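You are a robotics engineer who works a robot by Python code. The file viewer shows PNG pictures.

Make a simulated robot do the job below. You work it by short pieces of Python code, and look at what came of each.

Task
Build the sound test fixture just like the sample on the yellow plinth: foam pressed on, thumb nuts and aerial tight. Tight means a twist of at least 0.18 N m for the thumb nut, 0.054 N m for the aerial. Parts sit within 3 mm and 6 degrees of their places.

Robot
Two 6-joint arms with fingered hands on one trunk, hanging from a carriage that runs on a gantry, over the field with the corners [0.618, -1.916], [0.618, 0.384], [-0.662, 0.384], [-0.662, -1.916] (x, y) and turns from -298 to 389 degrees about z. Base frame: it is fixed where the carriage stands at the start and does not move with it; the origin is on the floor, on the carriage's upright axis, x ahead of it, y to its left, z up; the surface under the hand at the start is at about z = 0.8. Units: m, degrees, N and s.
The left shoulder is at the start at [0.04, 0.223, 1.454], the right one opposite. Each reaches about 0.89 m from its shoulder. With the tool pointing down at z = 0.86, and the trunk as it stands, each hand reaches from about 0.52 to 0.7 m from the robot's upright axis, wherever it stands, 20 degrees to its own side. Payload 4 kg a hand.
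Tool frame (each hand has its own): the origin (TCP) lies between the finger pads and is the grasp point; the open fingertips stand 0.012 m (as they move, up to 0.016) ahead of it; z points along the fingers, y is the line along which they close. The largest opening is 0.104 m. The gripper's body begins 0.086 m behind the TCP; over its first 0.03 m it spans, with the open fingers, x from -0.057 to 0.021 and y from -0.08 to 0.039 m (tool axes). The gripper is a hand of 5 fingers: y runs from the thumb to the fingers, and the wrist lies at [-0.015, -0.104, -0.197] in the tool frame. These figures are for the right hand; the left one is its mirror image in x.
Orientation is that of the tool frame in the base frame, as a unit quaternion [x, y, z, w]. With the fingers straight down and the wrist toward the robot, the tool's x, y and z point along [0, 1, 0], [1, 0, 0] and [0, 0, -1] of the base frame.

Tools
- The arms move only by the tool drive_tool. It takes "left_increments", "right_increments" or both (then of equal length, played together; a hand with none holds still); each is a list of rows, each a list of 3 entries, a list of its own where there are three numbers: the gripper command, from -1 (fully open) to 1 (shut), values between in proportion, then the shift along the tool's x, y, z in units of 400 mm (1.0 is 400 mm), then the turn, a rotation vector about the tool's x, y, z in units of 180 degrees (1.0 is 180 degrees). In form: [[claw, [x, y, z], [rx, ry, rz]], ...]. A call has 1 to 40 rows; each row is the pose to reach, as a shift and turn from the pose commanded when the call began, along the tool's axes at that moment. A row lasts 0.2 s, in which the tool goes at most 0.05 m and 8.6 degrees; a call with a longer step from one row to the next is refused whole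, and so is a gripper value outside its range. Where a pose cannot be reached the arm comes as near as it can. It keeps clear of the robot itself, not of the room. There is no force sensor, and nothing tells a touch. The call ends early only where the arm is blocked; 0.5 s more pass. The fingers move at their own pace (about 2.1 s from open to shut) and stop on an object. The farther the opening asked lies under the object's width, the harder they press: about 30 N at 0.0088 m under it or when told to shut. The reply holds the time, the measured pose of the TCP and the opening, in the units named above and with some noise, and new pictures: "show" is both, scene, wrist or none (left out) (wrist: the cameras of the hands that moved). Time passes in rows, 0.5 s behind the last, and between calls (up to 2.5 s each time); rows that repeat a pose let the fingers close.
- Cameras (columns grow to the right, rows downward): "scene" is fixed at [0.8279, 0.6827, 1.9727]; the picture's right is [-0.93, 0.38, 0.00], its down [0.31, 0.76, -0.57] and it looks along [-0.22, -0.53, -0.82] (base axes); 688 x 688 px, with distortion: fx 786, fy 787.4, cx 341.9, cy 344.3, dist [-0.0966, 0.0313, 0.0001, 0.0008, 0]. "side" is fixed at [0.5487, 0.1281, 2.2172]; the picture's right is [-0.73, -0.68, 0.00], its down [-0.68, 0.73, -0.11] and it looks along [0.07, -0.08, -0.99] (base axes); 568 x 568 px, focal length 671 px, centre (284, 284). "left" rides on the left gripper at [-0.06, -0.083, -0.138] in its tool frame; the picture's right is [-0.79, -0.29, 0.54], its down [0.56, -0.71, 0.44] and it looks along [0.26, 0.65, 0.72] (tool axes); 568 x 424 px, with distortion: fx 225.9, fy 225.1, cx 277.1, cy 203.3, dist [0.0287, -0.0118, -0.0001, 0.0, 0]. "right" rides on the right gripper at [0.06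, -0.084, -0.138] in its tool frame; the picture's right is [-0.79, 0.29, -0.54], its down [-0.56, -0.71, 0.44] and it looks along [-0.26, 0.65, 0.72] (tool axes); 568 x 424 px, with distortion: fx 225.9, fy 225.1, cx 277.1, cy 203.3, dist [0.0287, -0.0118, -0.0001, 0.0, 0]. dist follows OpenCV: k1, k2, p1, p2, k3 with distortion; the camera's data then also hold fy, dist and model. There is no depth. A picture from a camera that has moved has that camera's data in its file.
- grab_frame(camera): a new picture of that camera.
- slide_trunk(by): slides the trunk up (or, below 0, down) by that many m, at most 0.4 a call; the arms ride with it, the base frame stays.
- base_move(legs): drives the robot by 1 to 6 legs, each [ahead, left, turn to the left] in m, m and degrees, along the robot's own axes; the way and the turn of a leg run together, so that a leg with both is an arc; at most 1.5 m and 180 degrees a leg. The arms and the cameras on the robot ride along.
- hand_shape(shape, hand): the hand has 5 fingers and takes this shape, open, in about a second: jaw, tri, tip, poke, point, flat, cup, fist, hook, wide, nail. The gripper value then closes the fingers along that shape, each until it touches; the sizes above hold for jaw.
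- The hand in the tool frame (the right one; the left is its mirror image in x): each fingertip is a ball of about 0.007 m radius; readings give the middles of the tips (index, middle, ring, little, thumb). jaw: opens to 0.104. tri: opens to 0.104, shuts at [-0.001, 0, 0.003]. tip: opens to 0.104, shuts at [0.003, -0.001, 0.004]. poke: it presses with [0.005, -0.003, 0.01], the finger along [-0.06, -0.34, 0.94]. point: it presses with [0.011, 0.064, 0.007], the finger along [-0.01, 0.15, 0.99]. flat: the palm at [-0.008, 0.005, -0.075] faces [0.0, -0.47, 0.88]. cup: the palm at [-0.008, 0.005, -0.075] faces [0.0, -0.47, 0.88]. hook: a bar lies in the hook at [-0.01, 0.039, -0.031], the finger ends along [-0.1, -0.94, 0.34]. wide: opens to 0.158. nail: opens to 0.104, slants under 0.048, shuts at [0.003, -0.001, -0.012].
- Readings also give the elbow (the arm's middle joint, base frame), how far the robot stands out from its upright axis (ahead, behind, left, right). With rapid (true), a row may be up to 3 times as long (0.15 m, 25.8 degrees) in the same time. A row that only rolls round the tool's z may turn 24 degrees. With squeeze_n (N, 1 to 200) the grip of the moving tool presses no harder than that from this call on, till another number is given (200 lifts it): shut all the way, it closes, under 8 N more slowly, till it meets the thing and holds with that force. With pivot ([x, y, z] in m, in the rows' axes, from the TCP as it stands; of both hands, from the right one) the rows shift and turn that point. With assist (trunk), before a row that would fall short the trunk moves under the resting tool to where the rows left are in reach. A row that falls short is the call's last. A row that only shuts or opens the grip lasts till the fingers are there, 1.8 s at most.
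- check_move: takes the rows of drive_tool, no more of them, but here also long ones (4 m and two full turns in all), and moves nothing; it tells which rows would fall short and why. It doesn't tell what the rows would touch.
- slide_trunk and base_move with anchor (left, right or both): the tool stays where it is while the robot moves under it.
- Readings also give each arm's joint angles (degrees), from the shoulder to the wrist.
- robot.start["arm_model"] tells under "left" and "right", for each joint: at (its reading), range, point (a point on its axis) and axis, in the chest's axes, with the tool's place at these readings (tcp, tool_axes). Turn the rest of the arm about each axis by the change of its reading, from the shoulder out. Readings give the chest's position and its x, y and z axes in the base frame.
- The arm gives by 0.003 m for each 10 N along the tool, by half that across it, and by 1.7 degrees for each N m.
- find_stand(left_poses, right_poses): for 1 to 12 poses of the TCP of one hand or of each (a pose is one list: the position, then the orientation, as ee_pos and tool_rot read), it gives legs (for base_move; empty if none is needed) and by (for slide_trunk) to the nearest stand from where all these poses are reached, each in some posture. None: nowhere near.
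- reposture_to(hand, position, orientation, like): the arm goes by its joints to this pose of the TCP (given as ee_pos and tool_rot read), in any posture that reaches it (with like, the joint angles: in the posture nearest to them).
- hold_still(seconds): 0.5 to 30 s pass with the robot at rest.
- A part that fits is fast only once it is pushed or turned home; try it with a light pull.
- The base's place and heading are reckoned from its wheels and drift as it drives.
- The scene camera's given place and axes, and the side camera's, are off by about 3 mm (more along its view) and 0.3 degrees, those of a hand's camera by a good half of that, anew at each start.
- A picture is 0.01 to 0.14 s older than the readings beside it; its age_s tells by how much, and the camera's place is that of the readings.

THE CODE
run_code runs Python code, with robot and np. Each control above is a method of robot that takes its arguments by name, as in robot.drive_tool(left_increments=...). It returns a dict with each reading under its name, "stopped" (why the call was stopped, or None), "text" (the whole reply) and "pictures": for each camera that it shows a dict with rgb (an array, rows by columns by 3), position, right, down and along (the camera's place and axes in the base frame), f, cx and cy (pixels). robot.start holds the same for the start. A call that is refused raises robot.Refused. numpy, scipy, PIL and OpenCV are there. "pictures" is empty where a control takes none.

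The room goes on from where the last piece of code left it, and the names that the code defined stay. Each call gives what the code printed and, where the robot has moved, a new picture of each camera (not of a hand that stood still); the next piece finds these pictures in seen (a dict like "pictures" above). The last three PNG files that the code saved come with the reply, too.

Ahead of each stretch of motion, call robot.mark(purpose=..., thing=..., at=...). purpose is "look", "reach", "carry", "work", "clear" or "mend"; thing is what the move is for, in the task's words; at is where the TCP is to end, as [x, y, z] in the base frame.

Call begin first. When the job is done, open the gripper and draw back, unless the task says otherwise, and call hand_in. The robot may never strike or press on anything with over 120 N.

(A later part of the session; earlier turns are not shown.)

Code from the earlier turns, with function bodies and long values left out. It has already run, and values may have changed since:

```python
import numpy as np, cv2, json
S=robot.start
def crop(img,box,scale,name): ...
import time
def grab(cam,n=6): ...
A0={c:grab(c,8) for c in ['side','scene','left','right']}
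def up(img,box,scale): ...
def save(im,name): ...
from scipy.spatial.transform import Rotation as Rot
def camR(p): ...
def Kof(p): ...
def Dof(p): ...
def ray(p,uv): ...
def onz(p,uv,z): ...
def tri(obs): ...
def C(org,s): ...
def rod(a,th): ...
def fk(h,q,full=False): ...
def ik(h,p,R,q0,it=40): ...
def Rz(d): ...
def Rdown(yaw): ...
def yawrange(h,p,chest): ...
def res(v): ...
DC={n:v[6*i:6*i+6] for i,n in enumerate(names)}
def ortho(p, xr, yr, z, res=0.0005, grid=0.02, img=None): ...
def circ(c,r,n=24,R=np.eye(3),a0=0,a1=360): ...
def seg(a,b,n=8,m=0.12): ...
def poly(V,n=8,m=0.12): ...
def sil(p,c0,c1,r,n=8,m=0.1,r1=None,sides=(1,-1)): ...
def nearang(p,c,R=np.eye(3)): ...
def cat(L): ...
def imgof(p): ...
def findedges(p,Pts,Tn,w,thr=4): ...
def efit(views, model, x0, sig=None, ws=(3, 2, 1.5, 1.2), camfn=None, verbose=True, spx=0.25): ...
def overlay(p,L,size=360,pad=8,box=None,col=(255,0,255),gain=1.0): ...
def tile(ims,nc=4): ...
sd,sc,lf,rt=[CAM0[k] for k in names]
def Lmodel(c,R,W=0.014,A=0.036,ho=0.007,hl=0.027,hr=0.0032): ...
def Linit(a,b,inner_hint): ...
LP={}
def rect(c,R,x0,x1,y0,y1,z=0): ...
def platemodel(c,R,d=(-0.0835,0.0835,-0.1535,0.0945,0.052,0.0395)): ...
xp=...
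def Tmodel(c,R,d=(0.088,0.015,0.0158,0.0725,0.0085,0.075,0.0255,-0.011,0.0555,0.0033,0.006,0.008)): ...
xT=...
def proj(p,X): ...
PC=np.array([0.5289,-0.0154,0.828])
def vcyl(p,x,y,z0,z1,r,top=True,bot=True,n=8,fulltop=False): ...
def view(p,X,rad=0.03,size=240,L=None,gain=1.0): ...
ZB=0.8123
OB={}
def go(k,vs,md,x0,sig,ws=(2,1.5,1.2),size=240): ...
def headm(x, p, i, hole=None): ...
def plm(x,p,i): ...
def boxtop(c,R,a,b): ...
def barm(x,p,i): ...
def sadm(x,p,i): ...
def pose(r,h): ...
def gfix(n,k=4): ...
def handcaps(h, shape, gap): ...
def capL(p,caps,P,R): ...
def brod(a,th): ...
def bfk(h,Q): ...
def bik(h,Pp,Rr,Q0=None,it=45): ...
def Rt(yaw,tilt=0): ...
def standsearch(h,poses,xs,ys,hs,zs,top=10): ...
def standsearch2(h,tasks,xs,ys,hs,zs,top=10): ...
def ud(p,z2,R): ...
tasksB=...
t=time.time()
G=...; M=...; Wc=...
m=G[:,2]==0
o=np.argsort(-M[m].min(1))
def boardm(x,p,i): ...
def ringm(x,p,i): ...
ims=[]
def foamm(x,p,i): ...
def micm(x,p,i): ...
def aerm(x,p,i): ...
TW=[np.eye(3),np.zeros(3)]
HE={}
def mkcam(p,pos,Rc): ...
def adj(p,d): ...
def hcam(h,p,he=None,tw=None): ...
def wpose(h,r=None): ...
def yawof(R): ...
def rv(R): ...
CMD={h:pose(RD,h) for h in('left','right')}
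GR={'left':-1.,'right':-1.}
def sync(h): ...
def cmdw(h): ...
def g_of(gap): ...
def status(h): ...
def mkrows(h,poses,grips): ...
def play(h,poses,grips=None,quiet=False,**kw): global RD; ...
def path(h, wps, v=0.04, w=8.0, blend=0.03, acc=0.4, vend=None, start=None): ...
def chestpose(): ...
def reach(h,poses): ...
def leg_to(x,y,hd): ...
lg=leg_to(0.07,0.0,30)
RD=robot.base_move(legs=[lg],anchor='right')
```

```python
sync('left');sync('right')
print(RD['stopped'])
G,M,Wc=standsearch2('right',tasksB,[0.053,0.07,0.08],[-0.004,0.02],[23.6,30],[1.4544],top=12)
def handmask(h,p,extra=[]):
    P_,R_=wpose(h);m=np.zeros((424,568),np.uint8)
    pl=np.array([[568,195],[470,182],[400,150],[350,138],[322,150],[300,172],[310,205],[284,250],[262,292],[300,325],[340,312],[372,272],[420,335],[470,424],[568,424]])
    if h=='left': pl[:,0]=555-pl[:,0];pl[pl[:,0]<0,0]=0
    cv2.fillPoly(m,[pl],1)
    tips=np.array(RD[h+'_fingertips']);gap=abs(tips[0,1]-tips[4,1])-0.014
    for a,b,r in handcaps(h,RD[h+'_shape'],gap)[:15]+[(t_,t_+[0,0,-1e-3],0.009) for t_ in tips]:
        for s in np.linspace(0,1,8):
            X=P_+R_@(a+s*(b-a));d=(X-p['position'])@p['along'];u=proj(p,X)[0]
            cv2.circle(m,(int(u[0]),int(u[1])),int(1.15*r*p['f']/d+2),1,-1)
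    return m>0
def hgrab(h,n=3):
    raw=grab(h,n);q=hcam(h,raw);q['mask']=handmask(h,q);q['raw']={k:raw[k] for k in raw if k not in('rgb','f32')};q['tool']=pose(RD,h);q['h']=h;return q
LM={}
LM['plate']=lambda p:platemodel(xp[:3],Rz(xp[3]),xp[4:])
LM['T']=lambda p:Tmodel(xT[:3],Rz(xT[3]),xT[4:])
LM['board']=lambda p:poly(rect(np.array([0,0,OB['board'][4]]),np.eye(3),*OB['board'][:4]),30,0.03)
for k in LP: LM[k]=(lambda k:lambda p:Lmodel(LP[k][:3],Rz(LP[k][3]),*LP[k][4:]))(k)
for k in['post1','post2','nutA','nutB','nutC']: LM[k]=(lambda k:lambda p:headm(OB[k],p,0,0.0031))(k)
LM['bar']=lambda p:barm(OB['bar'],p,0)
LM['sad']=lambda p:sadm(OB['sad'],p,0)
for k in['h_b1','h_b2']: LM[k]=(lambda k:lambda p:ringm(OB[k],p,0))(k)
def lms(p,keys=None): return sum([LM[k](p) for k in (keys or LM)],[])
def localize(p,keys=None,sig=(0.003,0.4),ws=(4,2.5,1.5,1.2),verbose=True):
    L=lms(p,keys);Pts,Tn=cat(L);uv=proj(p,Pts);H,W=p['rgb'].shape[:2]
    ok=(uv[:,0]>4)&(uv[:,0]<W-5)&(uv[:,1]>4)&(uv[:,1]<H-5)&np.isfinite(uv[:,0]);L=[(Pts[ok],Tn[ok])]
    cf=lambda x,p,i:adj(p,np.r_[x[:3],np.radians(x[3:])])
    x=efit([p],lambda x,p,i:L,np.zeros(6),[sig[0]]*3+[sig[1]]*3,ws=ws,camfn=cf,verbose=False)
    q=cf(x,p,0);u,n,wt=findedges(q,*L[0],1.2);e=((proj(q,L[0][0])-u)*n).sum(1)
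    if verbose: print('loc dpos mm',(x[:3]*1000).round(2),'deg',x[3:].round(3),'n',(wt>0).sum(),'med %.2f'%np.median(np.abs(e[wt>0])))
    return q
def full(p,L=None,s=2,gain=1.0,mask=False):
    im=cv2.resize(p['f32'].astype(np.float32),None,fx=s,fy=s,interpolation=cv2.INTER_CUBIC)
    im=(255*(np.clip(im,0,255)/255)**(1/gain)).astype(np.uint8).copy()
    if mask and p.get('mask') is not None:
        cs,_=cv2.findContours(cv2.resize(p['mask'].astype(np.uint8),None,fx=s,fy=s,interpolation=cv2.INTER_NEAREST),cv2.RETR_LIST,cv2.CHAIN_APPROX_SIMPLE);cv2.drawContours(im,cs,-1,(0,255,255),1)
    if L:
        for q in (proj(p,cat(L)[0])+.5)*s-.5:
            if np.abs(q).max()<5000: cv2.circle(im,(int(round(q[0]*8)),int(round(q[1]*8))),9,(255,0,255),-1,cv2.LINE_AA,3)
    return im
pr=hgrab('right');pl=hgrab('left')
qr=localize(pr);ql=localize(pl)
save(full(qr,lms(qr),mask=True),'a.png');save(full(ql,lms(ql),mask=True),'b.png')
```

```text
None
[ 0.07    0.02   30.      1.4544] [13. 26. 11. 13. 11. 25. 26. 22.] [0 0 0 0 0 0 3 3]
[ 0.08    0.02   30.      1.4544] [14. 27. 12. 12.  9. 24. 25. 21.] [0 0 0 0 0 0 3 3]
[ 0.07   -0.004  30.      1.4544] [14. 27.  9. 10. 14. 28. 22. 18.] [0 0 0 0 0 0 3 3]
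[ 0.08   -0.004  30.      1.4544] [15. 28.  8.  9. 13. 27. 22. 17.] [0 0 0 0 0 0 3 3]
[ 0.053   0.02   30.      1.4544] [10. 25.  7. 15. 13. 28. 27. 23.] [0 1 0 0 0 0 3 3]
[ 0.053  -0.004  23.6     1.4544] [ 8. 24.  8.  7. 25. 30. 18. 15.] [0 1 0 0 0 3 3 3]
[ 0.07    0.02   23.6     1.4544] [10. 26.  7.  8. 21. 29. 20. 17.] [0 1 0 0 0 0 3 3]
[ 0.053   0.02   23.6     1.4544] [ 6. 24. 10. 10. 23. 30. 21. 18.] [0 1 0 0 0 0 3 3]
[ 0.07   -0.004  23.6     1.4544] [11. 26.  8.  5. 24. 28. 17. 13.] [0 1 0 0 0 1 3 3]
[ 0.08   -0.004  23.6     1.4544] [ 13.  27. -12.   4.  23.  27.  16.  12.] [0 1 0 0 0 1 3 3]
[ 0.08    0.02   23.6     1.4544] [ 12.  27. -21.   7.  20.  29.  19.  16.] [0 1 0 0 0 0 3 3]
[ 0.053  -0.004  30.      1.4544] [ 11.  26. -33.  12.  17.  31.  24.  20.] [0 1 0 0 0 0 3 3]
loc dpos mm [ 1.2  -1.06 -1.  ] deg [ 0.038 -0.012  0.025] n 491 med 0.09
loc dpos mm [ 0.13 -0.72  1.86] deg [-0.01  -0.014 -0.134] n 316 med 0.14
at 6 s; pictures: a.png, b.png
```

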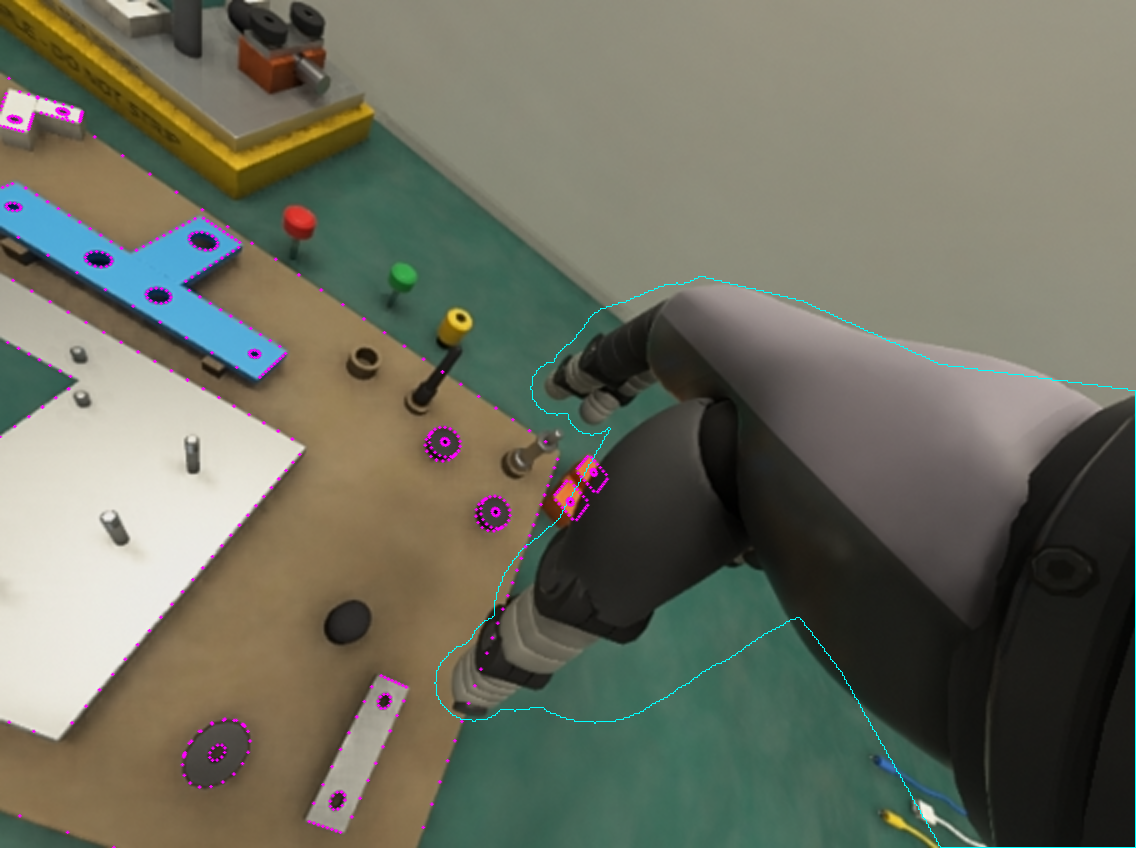

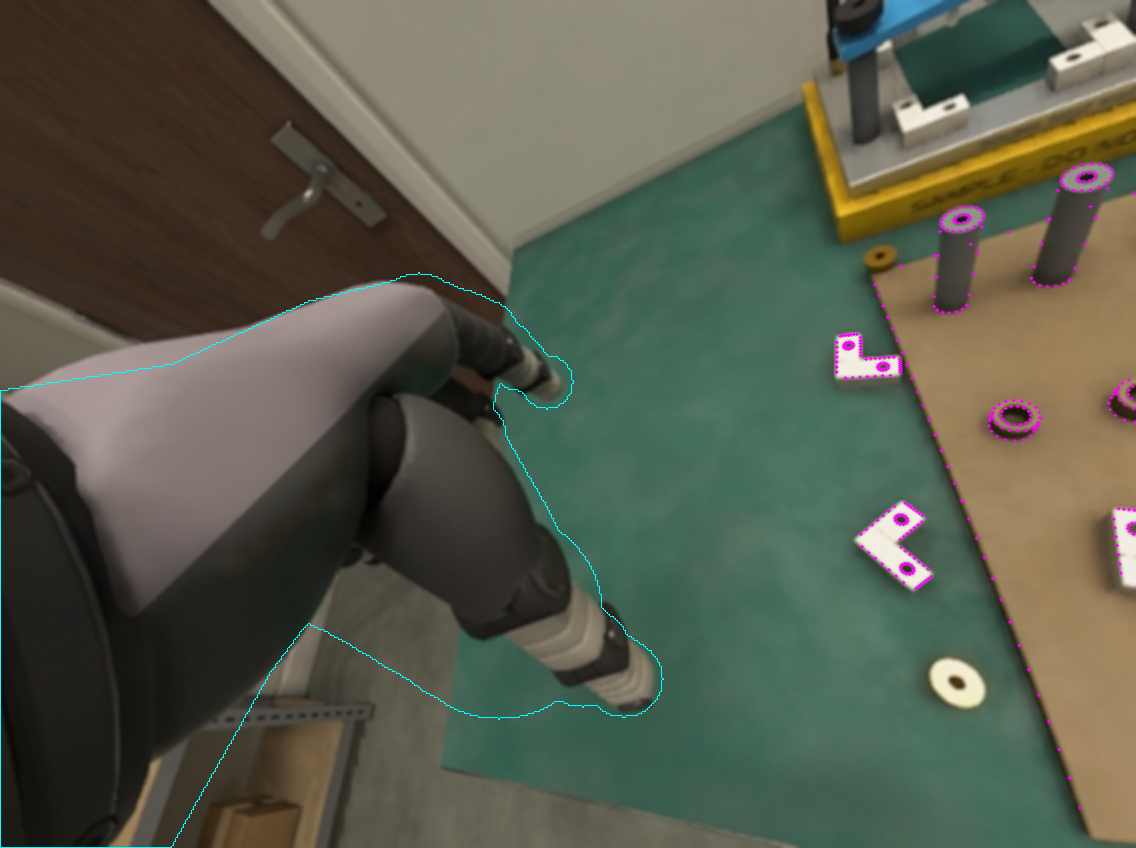

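```python
def chk(h,poses,short=True):
    rows,_=mkrows(h,poses,[GR[h]]*len(poses))
    r=robot.check_move(**{h+'_increments':rows});return r['text']
print(chk('right',[((0.714,-0.382,0.90),Rt(-19)),((0.714,-0.382,0.819),Rt(-19)),((0.714,-0.382,0.92),Rt(-19)),((0.545,-0.13,0.92),Rt(0)),((0.545,-0.13,0.846),Rt(0)),((0.545,-0.13,0.92),Rt(0)),((0.533,-0.255,0.9),Rt(0)),((0.533,-0.255,0.825),Rt(0)),((0.7,-0.314,0.92),Rt(0)),((0.7,-0.314,0.88),Rt(0))]))
for y in(-30,-15,0,15,30):
    print(y,chk('right',[((0.7,-0.314,0.93),Rt(y,0)),((0.7,-0.314,0.92),Rt(y,30)),((0.7,-0.314,0.88),Rt(y,60)),((0.7,-0.314,0.92),Rt(y,60)),((0.62,-0.2,0.95),Rt(y/2,15)),((0.545,-0.095,0.92),Rt(0,-30)),((0.545,-0.095,0.847),Rt(0,-30))]))
for s in(1,-1):
    print(chk('right',[((0.522,-0.13,0.92),Rt(0))]+[((0.522,-0.13,0.877),Rt(s*y)) for y in range(0,180,15)]))
print(chk('right',[((0.481,-0.296,0.9),Rt(0)),((0.481,-0.296,0.823),Rt(0)),((0.459,-0.23,0.9),Rt(30)),((0.459,-0.23,0.82),Rt(30))]))
```

```text
every row is in reach
right fingertips at the last pose, as now bent (base frame): [[0.759, -0.304, 0.878], [0.76, -0.325, 0.877], [0.693, -0.341, 0.936], [0.691, -0.357, 0.943], [0.641, -0.315, 0.879]]
-30 right hand would fall short: row 3, 5, 6, 7 (row 3: the arm can't take that pose from this posture; short by 0.009 m and 7.0 degrees; another posture of the arm reaches the last pose; with assist the robot looks for a place from which the rows are in reach)
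right fingertips at the last pose, as now bent (base frame): [[0.604, -0.088, 0.839], [0.605, -0.107, 0.849], [0.538, -0.091, 0.908], [0.536, -0.101, 0.922], [0.486, -0.097, 0.846]]
-15 right hand would fall short: row 6, 7 (row 6: the arm would meet the robot's body; short by 0.022 m and 8.0 degrees; another posture of the arm reaches the last pose; with assist the robot looks for a place from which the rows are in reach)
right fingertips at the last pose, as now bent (base frame): [[0.604, -0.088, 0.839], [0.605, -0.107, 0.849], [0.538, -0.091, 0.908], [0.536, -0.101, 0.922], [0.486, -0.097, 0.846]]
0 right hand would fall short: row 3, 4, 6, 7 (row 3: the arm is stretched; short by 0.016 m and 13.0 degrees; another posture of the arm reaches the last pose; with assist the robot looks for a place from which the rows are in reach)
right fingertips at the last pose, as now bent (base frame): [[0.604, -0.088, 0.839], [0.605, -0.107, 0.849], [0.538, -0.091, 0.908], [0.536, -0.101, 0.922], [0.486, -0.097, 0.846]]
15 right hand would fall short: row 3, 4, 5, 6, 7 (row 3: the arm is stretched; short by 0.029 m and 22.0 degrees; another posture of the arm reaches the last pose; with assist the robot looks for a place from which the rows are in reach)
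right fingertips at the last pose, as now bent (base frame): [[0.604, -0.088, 0.839], [0.605, -0.107, 0.849], [0.538, -0.091, 0.908], [0.536, -0.101, 0.922], [0.486, -0.097, 0.846]]
30 right hand would fall short: row 3, 4, 5, 6, 7 (row 3: the arm is stretched; short by 0.04 m and 31.0 degrees; another posture of the arm reaches the last pose; with assist the robot looks for a place from which the rows are in reach)
right fingertips at the last pose, as now bent (base frame): [[0.604, -0.088, 0.839], [0.605, -0.107, 0.849], [0.538, -0.091, 0.908], [0.536, -0.101, 0.922], [0.486, -0.097, 0.846]]
right hand would fall short: row 13 (row 13: joint 5 at its end (1 is at the shoulder); short by 0.002 m and 8.0 degrees; another posture of the arm reaches the last pose; with assist the robot looks for a place from which the rows are in reach)
right fingertips at the last pose, as now bent (base frame): [[0.465, -0.127, 0.874], [0.469, -0.106, 0.873], [0.538, -0.108, 0.932], [0.544, -0.093, 0.939], [0.581, -0.146, 0.875]]
right hand would fall short: row 11, 12, 13 (row 11: joint 5 at its end (1 is at the shoulder); short by 0.002 m and 4.0 degrees; the last pose is in reach with the trunk moved by 0.05 m; with assist the robot looks for a place from which the rows are in reach)
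right fingertips at the last pose, as now bent (base frame): [[0.47, -0.157, 0.874], [0.464, -0.137, 0.873], [0.524, -0.104, 0.932], [0.522, -0.088, 0.939], [0.581, -0.115, 0.875]]
every row is in reach
right fingertips at the last pose, as now bent (base frame): [[0.505, -0.192, 0.817], [0.517, -0.21, 0.816], [0.466, -0.257, 0.875], [0.473, -0.272, 0.882], [0.408, -0.261, 0.818]]
at 6 s; pictures: scene, side
```

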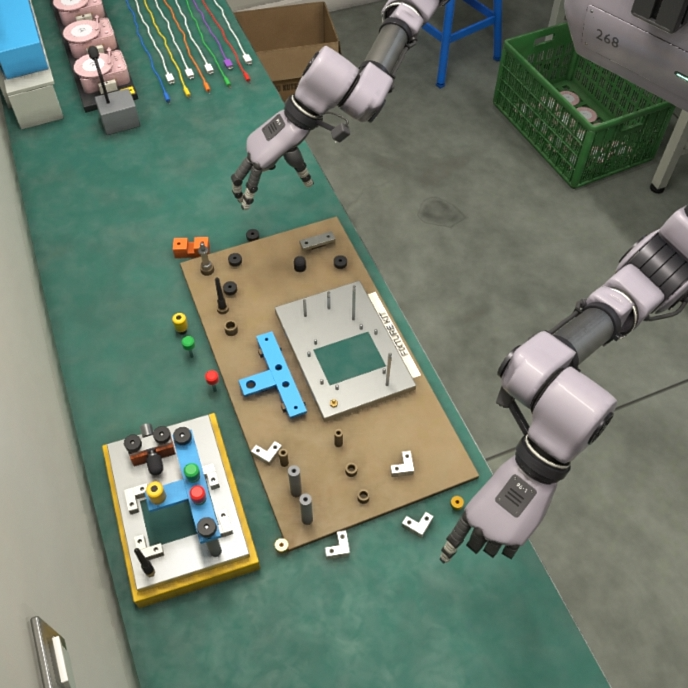

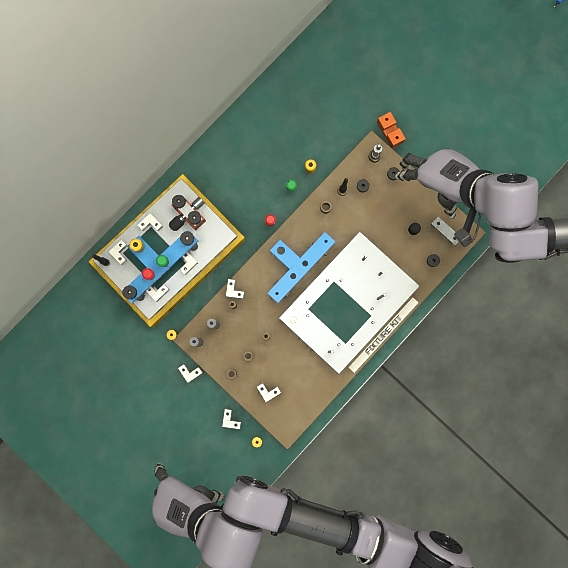

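```python
VIEWS={'left':[ql],'right':[qr]}
sx=OB['sad']
ps=path('right',[((0.705,-0.378,0.95),Rt(sx[3])),((sx[0],sx[1],0.862),Rt(sx[3]))],blend=0.04)
print(len(ps),reach('right',ps))
play('right',ps,g_of(0.088))
pr=hgrab('right');qr=localize(pr);VIEWS['right'].append(qr)
print(RD['right_fingertips'])
save(full(qr,lms(qr),mask=True),'a.png')
```

```text
9 (np.float64(16.3), np.float64(10.4), array([  8.,  30.,   0.,  58.,   8., -38.,  41.]))
right t=8.1 pos [ 0.7159 -0.3815  0.8623] yaw -18.64 z-axis [ 0.004  -0.0021 -1.    ] | meas-cmd mm [1.75 0.36 0.3 ] deg [-0.12 -0.23  0.26] gap 0.0894 stopped None
loc dpos mm [ 0.4   0.96 -0.38] deg [ 0.108 -0.053  0.055] n 127 med 0.19
[[0.0093, 0.0515, 0.0039], [-0.0093, 0.0503, 0.0039], [-0.0261, -0.0071, -0.0548], [-0.0416, -0.0102, -0.0616], [0.0001, -0.0516, 0.0027]]
at 8 s; pictures: scene, right, side, a.png
```

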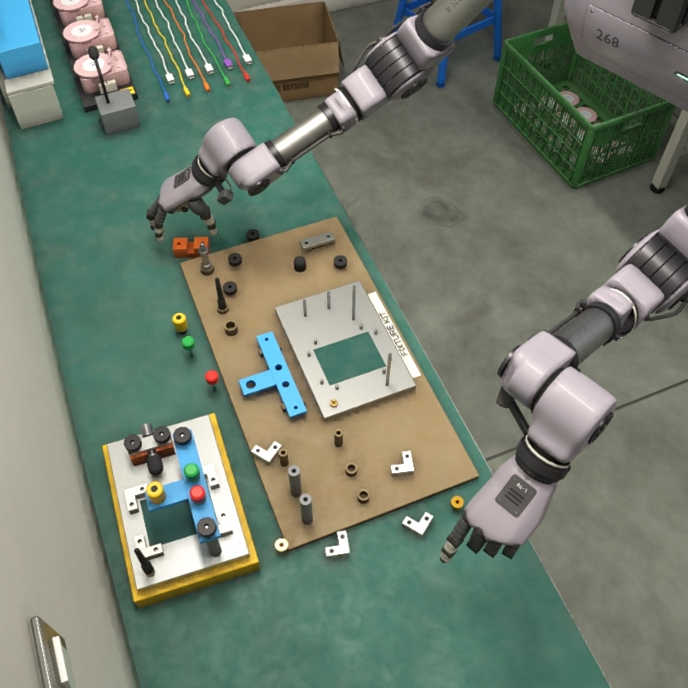

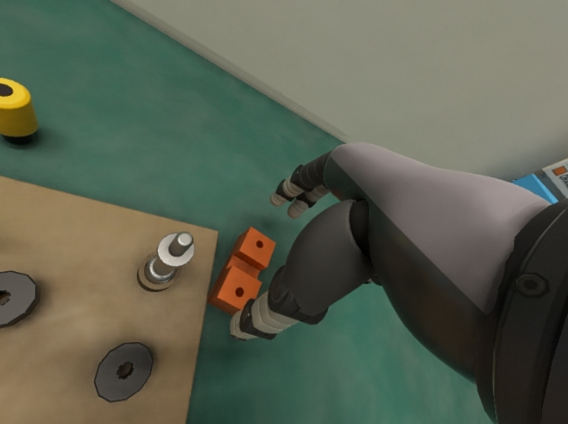

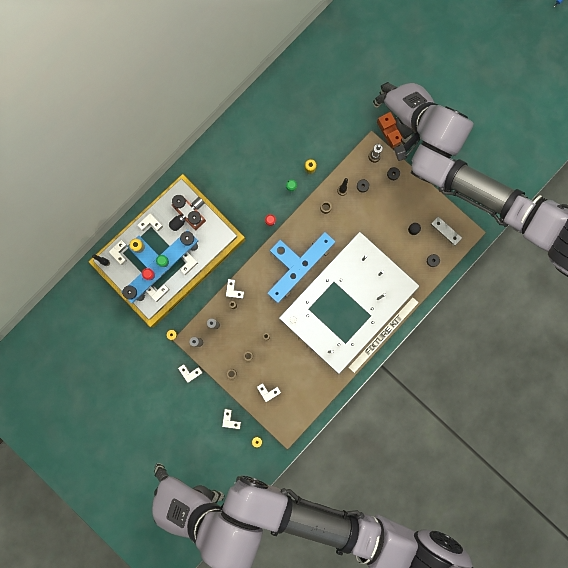

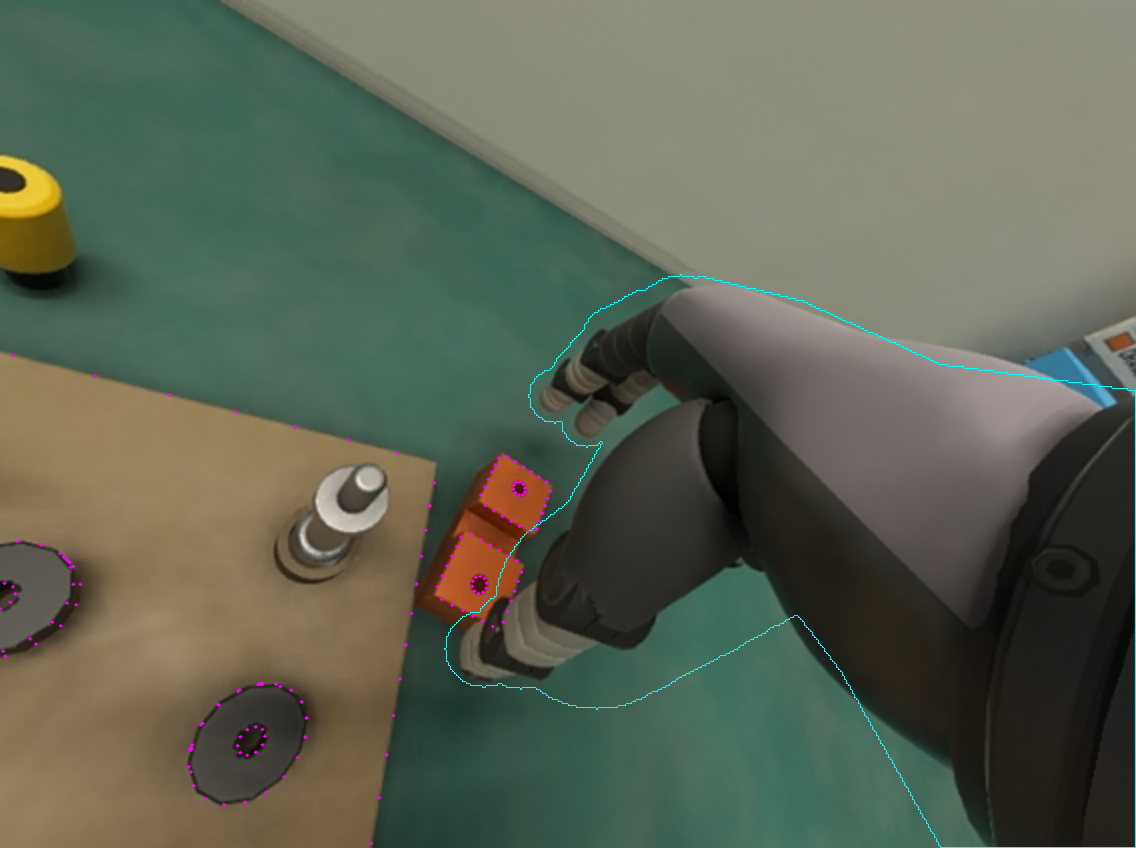

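```python
CT={}
for h,lst in(('left',[(A0['left'],pose(S,'left')),(pl['raw'],pl['tool'])]),('right',[(A0['right'],pose(S,'right')),(VIEWS['right'][0]['raw'],VIEWS['right'][0]['tool']),(pr['raw'],pr['tool'])])):
    pp=[];rr=[]
    for raw,(P_,R_) in lst:
        pp.append(R_.T@(raw['position']-P_));rr.append(camR(raw)@R_);print(h,pp[-1],rr[-1][2])
    U,_,Vt=np.linalg.svd(np.mean(rr,0));CT[h]=(np.mean(pp,0),U@Vt)
def camtool(h,he=None):
    he=HE[h] if he is None else he;p,Rc=CT[h]
    return p+Rc.T@he[:3],Rc@Rot.from_rotvec(Rc.T@he[3:]).as_matrix().T
def vtool(q,he=None):
    p,Rc=camtool(q['h'],he);R=camR(q).T@Rc;return q['position']-R@p,R
def vsync(q):
    h=q['h'];p,R=vtool(q);pc,Rc=cmdw(h)
    print('vision tool',p,'yaw %.2f'%yawof(R),'z',R[:,2],'| vis-cmd mm',((p-pc)*1000).round(2),'deg',rv(R@Rc.T).round(2))
    CMD[h]=(TW[0].T@(p-TW[1]),TW[0].T@R)
vsync(qr)
ps=path('right',[((sx[0],sx[1],0.821),Rt(sx[3]))],v=0.02)
play('right',ps)
robot.mark(purpose='reach',thing='orange microphone saddle',at=[sx[0],sx[1],0.821])
play('right',[cmdw('right')],1.0,squeeze_n=15)
print(RD['right_fingertips'])
pr=hgrab('right');qr=localize(pr,['board','nutA','nutB']);VIEWS['right'].append(qr)
print(vtool(qr))
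save(full(qr,lms(qr),mask=True),'a.png')
```

```text
left [-0.0611 -0.083  -0.1399] [0.2594 0.648  0.7162]
left [-0.0604 -0.0824 -0.1375] [0.2587 0.6479 0.7164]
right [ 0.0604 -0.0839 -0.1398] [-0.2581  0.646   0.7184]
right [ 0.0598 -0.0829 -0.1411] [-0.2577  0.6464  0.7181]
right [ 0.0587 -0.083  -0.1384] [-0.2582  0.6462  0.7181]
vision tool [ 0.7165 -0.3813  0.8605] yaw -18.57 z [ 0.0046 -0.0007 -1.    ] | vis-cmd mm [ 2.34  0.58 -1.5 ] deg [-0.04 -0.27  0.33]
right t=9.3 pos [ 0.713  -0.3841  0.8223] yaw -19.12 z-axis [-0.0044 -0.0007 -1.    ] | meas-cmd mm [-1.15 -2.24  1.3 ] deg [-0.04  0.25 -0.22] gap 0.0894 stopped None
right t=11.0 pos [ 0.7133 -0.3842  0.8225] yaw -19.22 z-axis [-0.0044 -0.0007 -1.    ] | meas-cmd mm [-0.85 -2.34  1.5 ] deg [-0.04  0.25 -0.31] gap 0.0666 stopped None
[[0.0087, 0.0368, 0.0046], [-0.0105, 0.0375, 0.0045], [-0.0253, -0.0068, -0.0554], [-0.0416, -0.0102, -0.0616], [0.0, -0.0429, 0.0022]]
loc dpos mm [ 1.05  0.61 -0.33] deg [-0.051 -0.253 -0.088] n 62 med 0.29
(array([ 0.7137, -0.3826,  0.8215]), array([[ 0.3286,  0.9445, -0.0001],
       [ 0.9445, -0.3286, -0.0015],
       [-0.0014,  0.0004, -1.    ]]))
at 11 s; pictures: scene, right, side, a.png
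```

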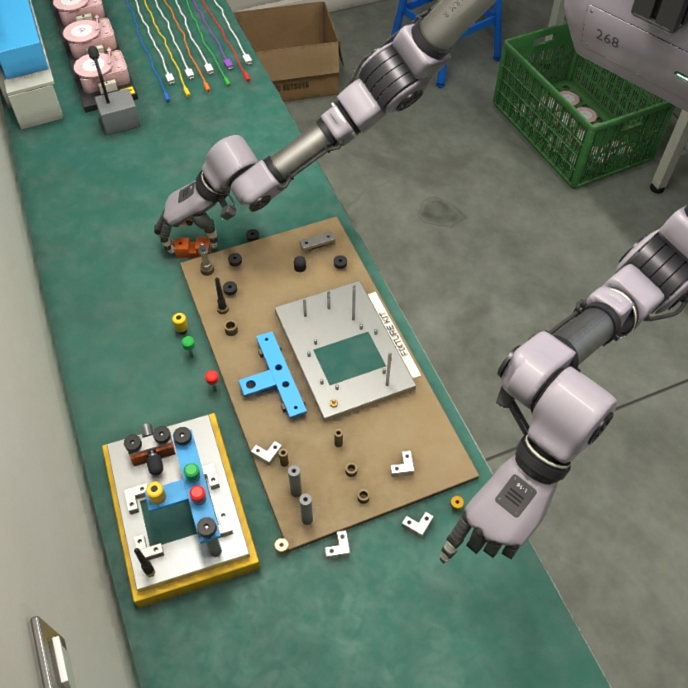

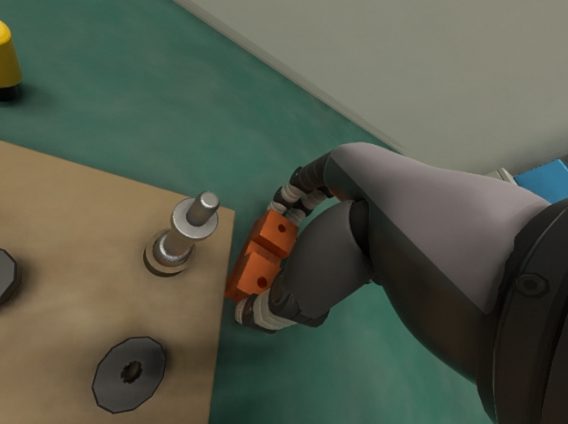

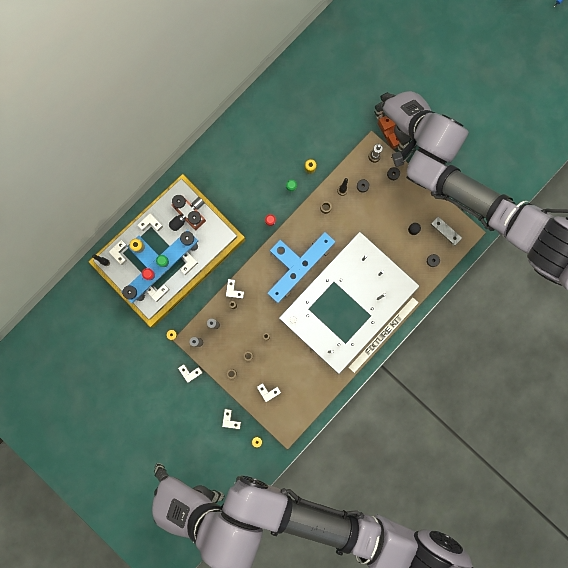

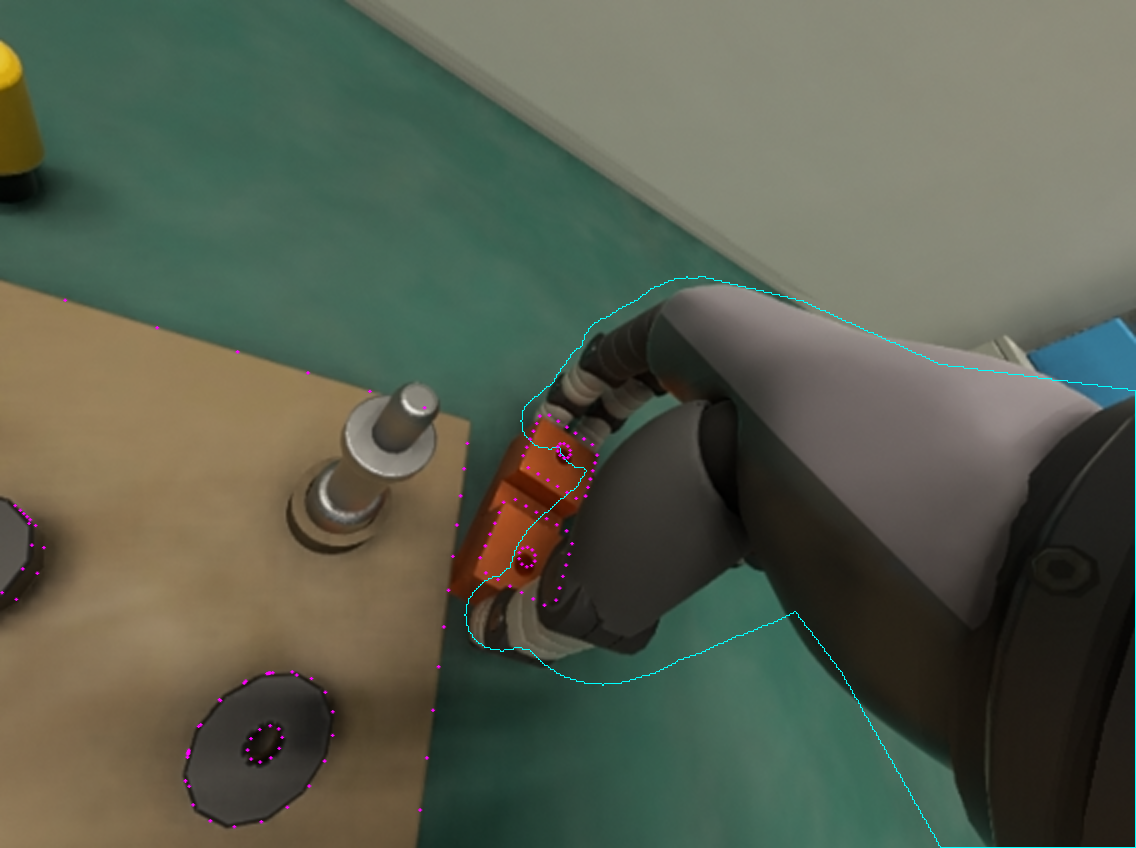

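```python
del LM['sad']
SC=PC+np.array([0.016,-0.1143,0])
robot.mark(purpose='carry',thing='orange microphone saddle',at=[SC[0]+0.003,SC[1],0.8485])
p0,Rr0=cmdw('right')
ps=path('right',[(p0+[0,0,0.11],Rr0),((SC[0]+0.003,SC[1],0.93),Rt(0)),((SC[0]+0.003,SC[1],0.901),Rt(0))],blend=0.03)
print(len(ps),reach('right',ps))
play('right',ps)
print(RD['right_fingertips'])
pr=hgrab('right');qr=localize(pr);VIEWS['right'].append(qr)
print(vtool(qr))
save(full(qr,lms(qr),mask=True),'a.png')
```

```text
13 (np.float64(11.7), np.float64(10.2), array([-13.,   0.,   0., 103., -16., -56.,  29.]))
right t=14.1 pos [ 0.5461 -0.1309  0.9047] yaw -0.32 z-axis [-0.0085  0.     -1.    ] | meas-cmd mm [-1.8 -1.2  3.7] deg [ 0.    0.49 -0.32] gap 0.0619 stopped None
[[0.0087, 0.0368, 0.0046], [-0.0098, 0.0367, 0.0039], [-0.0272, -0.0042, -0.0662], [-0.0433, -0.0079, -0.0701], [-0.0006, -0.0417, 0.0032]]
loc dpos mm [ 1.02 -0.24  0.46] deg [ 0.062 -0.024 -0.035] n 377 med 0.12
(array([ 0.5471, -0.1296,  0.9038]), array([[ 0.0061,  1.    , -0.0057],
       [ 1.    , -0.0061,  0.0006],
       [ 0.0005, -0.0057, -1.    ]]))
at 14 s; pictures: scene, right, side, a.png
```

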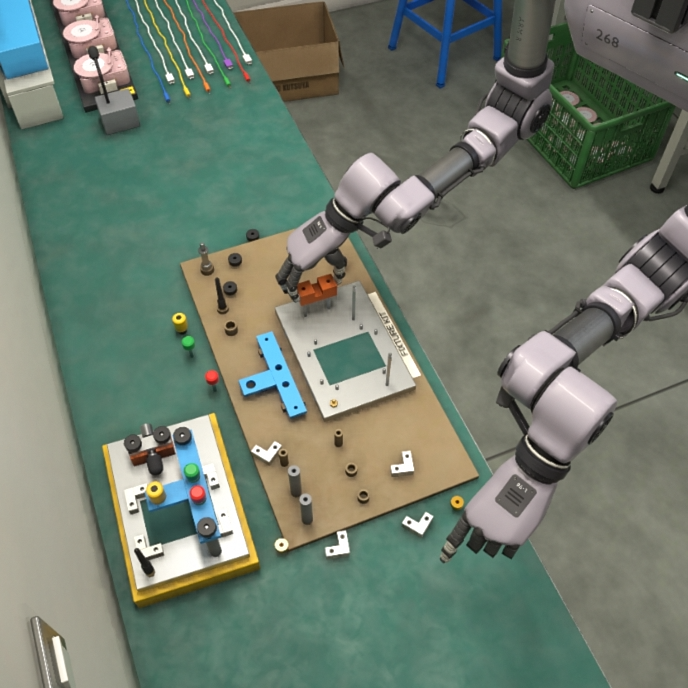

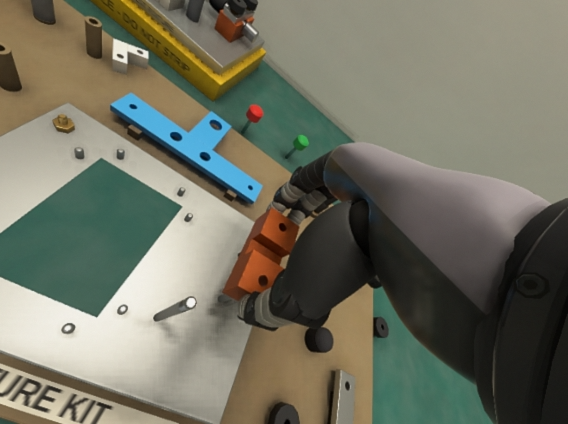

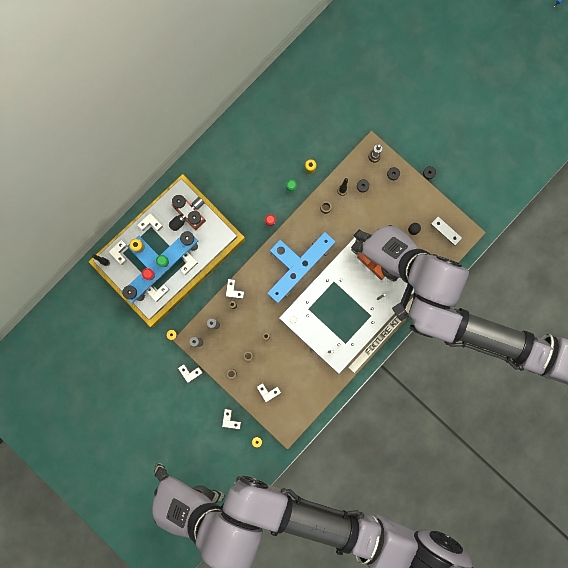

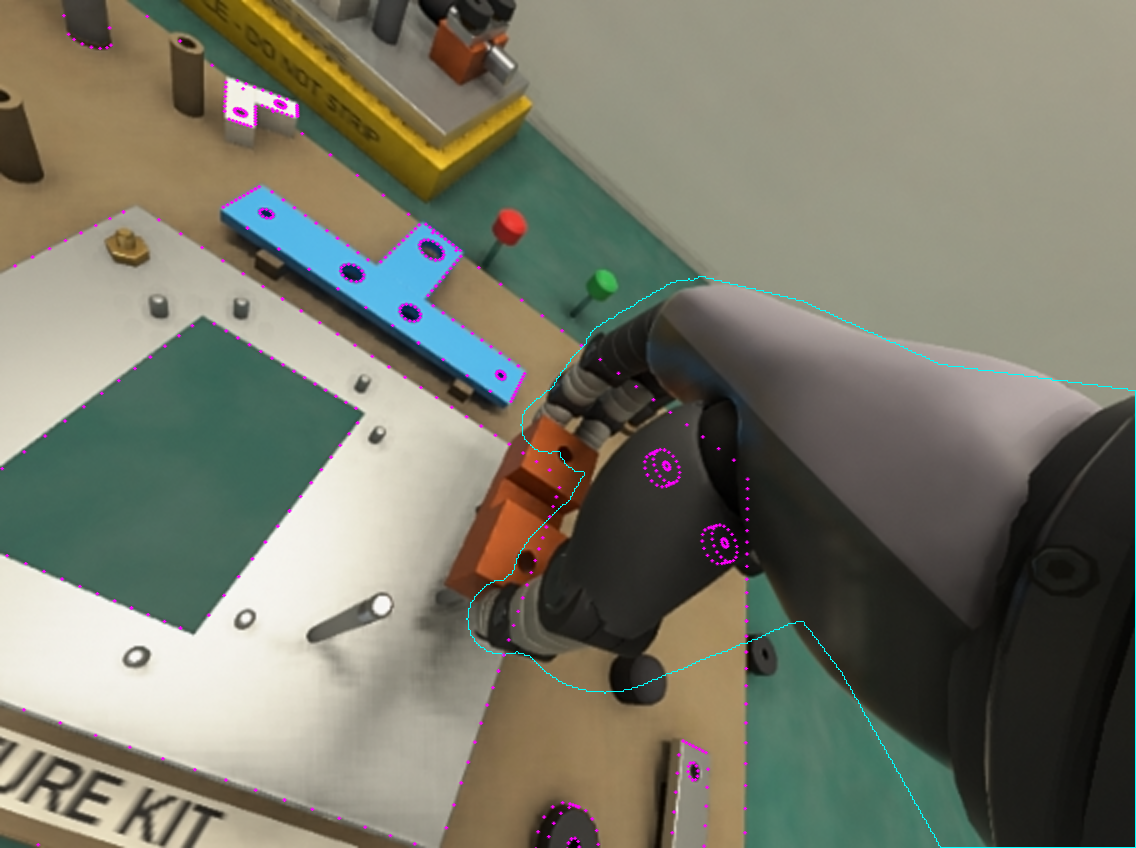

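```python
sd_,sc_=gfix('side'),gfix('scene')
P_,R_=vtool(qr)
save(tile([view(sc_,P_+R_@[0,-0.01,-0.04],0.085,700,gain=1.5),view(sd_,P_+R_@[0,-0.01,-0.04],0.085,700,gain=1.5)],2),'a.png')
save(overlay(qr,[],1000,box=(300,250,100),gain=1.6),'b.png')
```

```text
at 14 s; pictures: a.png, b.png
```

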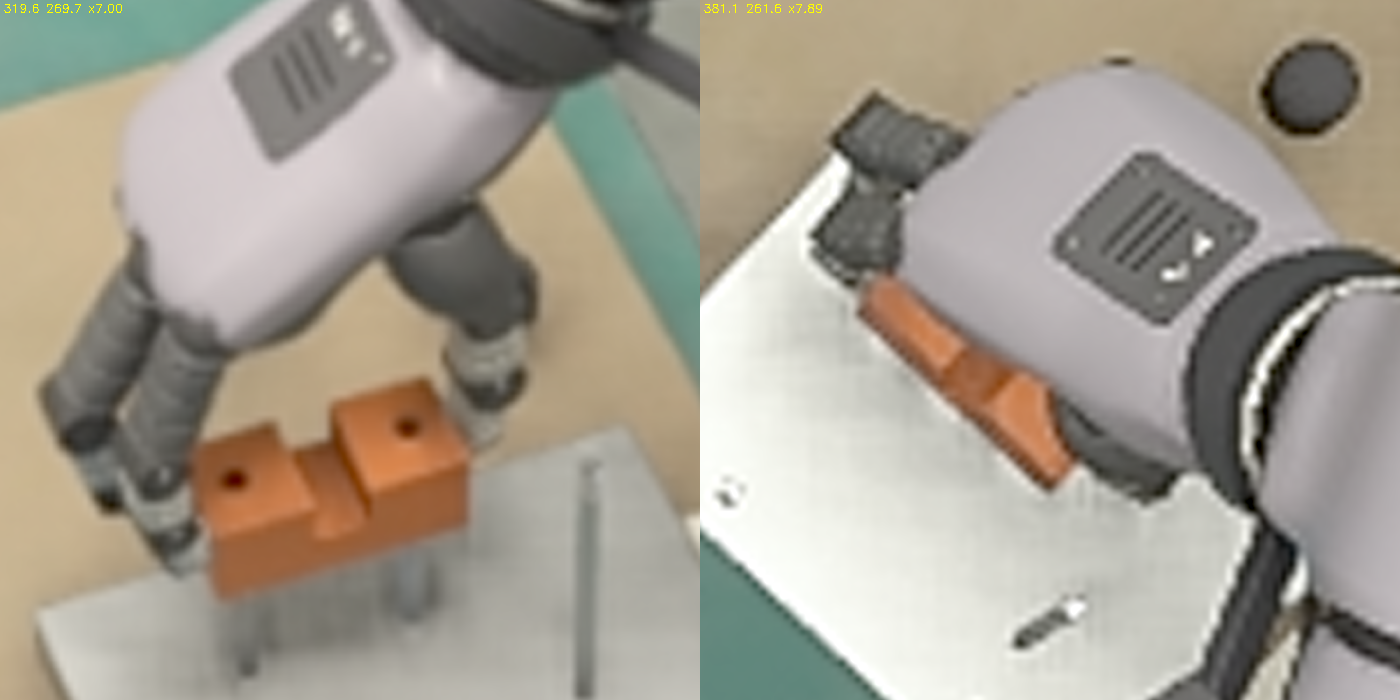

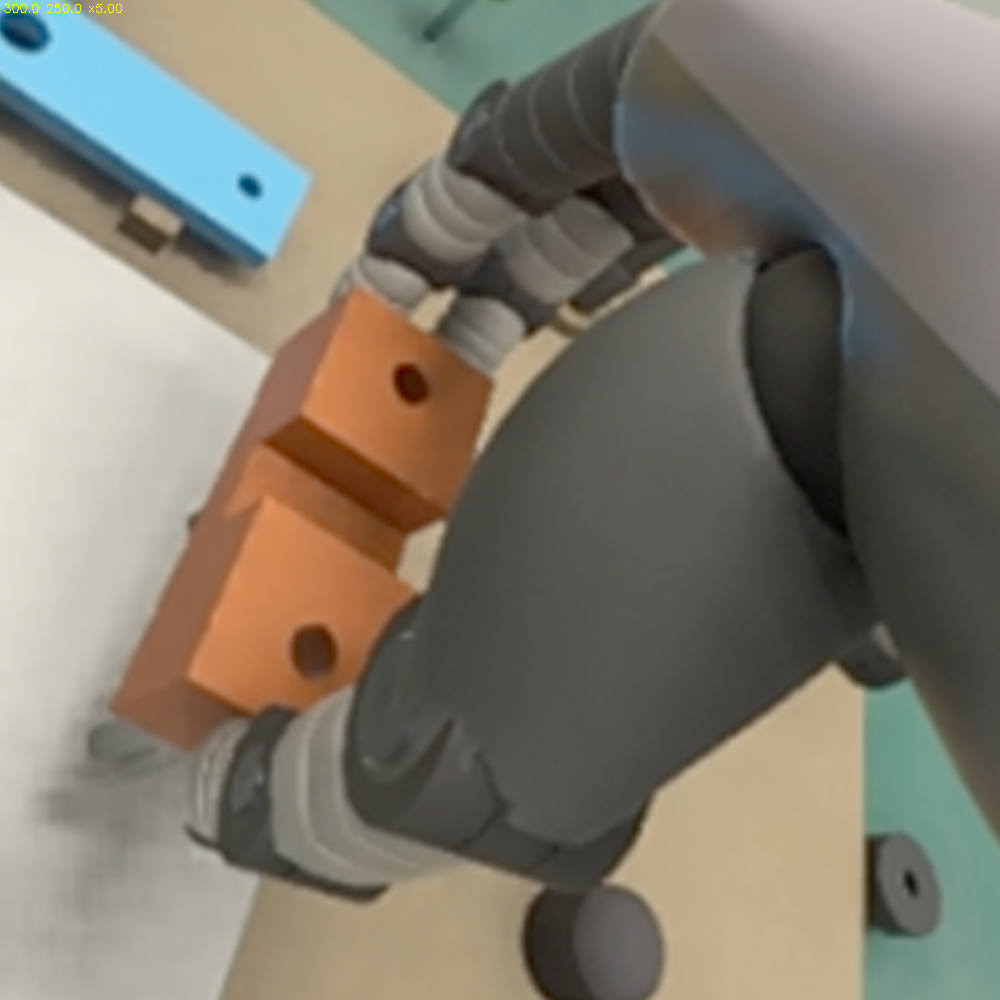

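```python
def OV(cx,cy,s,size,x0=0): return lambda X,Y:(cx+(X-x0-size/2)/s,cy+(Y-size/2)/s)
a_=OV(319.6,269.7,7.0,700);b_=OV(300,250,5,1000);c_=OV(381.1,261.6,7.89,700,700)
for k,o in {'iPIP':[(sc_,a_(163,475)),(qr,b_(478,125))],'iDIP':[(sc_,a_(172,555)),(qr,b_(390,212))],'tIP':[(sc_,a_(497,388)),(qr,b_(248,785))],'tMP':[(sc_,a_(508,305)),(qr,b_(405,637))],'tMPc':[(sc_,a_(490,295)),(qr,b_(495,745))],'tbase':[(sc_,a_(425,222)),(qr,b_(730,440))],'iMCP':[(sc_,a_(190,330)),(qr,b_(625,85))],'mPIP':[(sc_,a_(80,410)),(sd_,c_(862,125))]}.items():
    X,e=tri(o);print(k,R_.T@(X-P_),np.abs(e).max())
def pose6(x): return np.array(x[:3]),Rz(x[3])@Rot.from_rotvec(np.radians([x[4],x[5],0])).as_matrix()
def boxedges(lo,hi):
    E=[]
    for ax in range(3):
        o=[a for a in range(3) if a!=ax]
        for s1 in(0,1):
            for s2 in(0,1):
                a=np.array(lo,float);a[o[0]]=(lo,hi)[s1][o[0]];a[o[1]]=(lo,hi)[s2][o[1]];b=a.copy();b[ax]=hi[ax];E.append((a,b))
    return E
def prism(V2,ax,lo,hi):
    def mk(v,w): l=list(v);l.insert(ax,w);return np.array(l,float)
    n=len(V2);E=[]
    for i in range(n):
        E+=[(mk(V2[i],lo),mk(V2[(i+1)%n],lo)),(mk(V2[i],hi),mk(V2[(i+1)%n],hi)),(mk(V2[i],lo),mk(V2[i],hi))]
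    return E
def sampleE(E,step=0.0025,marg=0.0018):
    L=[]
    for a,b in E:
        l=np.linalg.norm(b-a)
        if l>2.2*marg: L.append(seg(a,b,max(2,int(l/step)),marg/l))
    return L
def visible_boxes(Pl,cam,boxes):
    d=cam-Pl;vis=np.ones(len(Pl),bool)
    for lo,hi in boxes:
        lo=np.array(lo)+2e-4;hi=np.array(hi)-2e-4
        t1=(lo-Pl)/d;t2=(hi-Pl)/d;tn=np.minimum(t1,t2).max(1);tf=np.maximum(t1,t2).min(1)
        vis&=~((tf>np.maximum(tn,0))&(tn<1))
    return vis
def visible_caps(Pw,cam,caps,marg=0.001):
    vis=np.ones(len(Pw),bool);d=cam-Pw;Ld=np.linalg.norm(d,axis=1);d=d/Ld[:,None]
    for c in caps:
        a,b,r=c[:3];r2=c[3] if len(c)>3 else r
        for s in np.linspace(0,1,max(2,int(np.linalg.norm(b-a)/0.003))):
            X=a+s*(b-a);t=np.clip(((X-Pw)*d).sum(1),0,Ld)
            vis&=np.linalg.norm(Pw+d*t[:,None]-X,axis=1)>r+s*(r2-r)+marg
    return vis
SOL={}
SOL['sad']=dict(L=sampleE(prism([(-.034,-.0255),(.034,-.0255),(.034,0),(.007,0),(.007,-.012),(-.007,-.012),(-.007,0),(-.034,0)],1,-.015,.015))+[circ([s*.023,0,0],.0032,12) for s in(1,-1)],
  B=[((-.034,-.015,-.0255),(-.007,.015,0)),((.007,-.015,-.0255),(.034,.015,0)),((-.034,-.015,-.0255),(.034,.015,-.012))])
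```

```text
iPIP [ 0.0177  0.0444 -0.0366] 0.3
iDIP [ 0.0166  0.0453 -0.0093] 1.5
tIP [ 0.0077 -0.0463 -0.0164] 0.5
tMP [ 0.0187 -0.0442 -0.062 ] 0.1
tMPc [ 0.0022 -0.0443 -0.0528] 1.9
tbase [ 0.0087 -0.0275 -0.0854] 1.4
iMCP [ 0.0128  0.0311 -0.067 ] 5.0
mPIP [-0.0084  0.0586 -0.039 ] 1.2
at 14 s; pictures: none, as the robot has not moved
```

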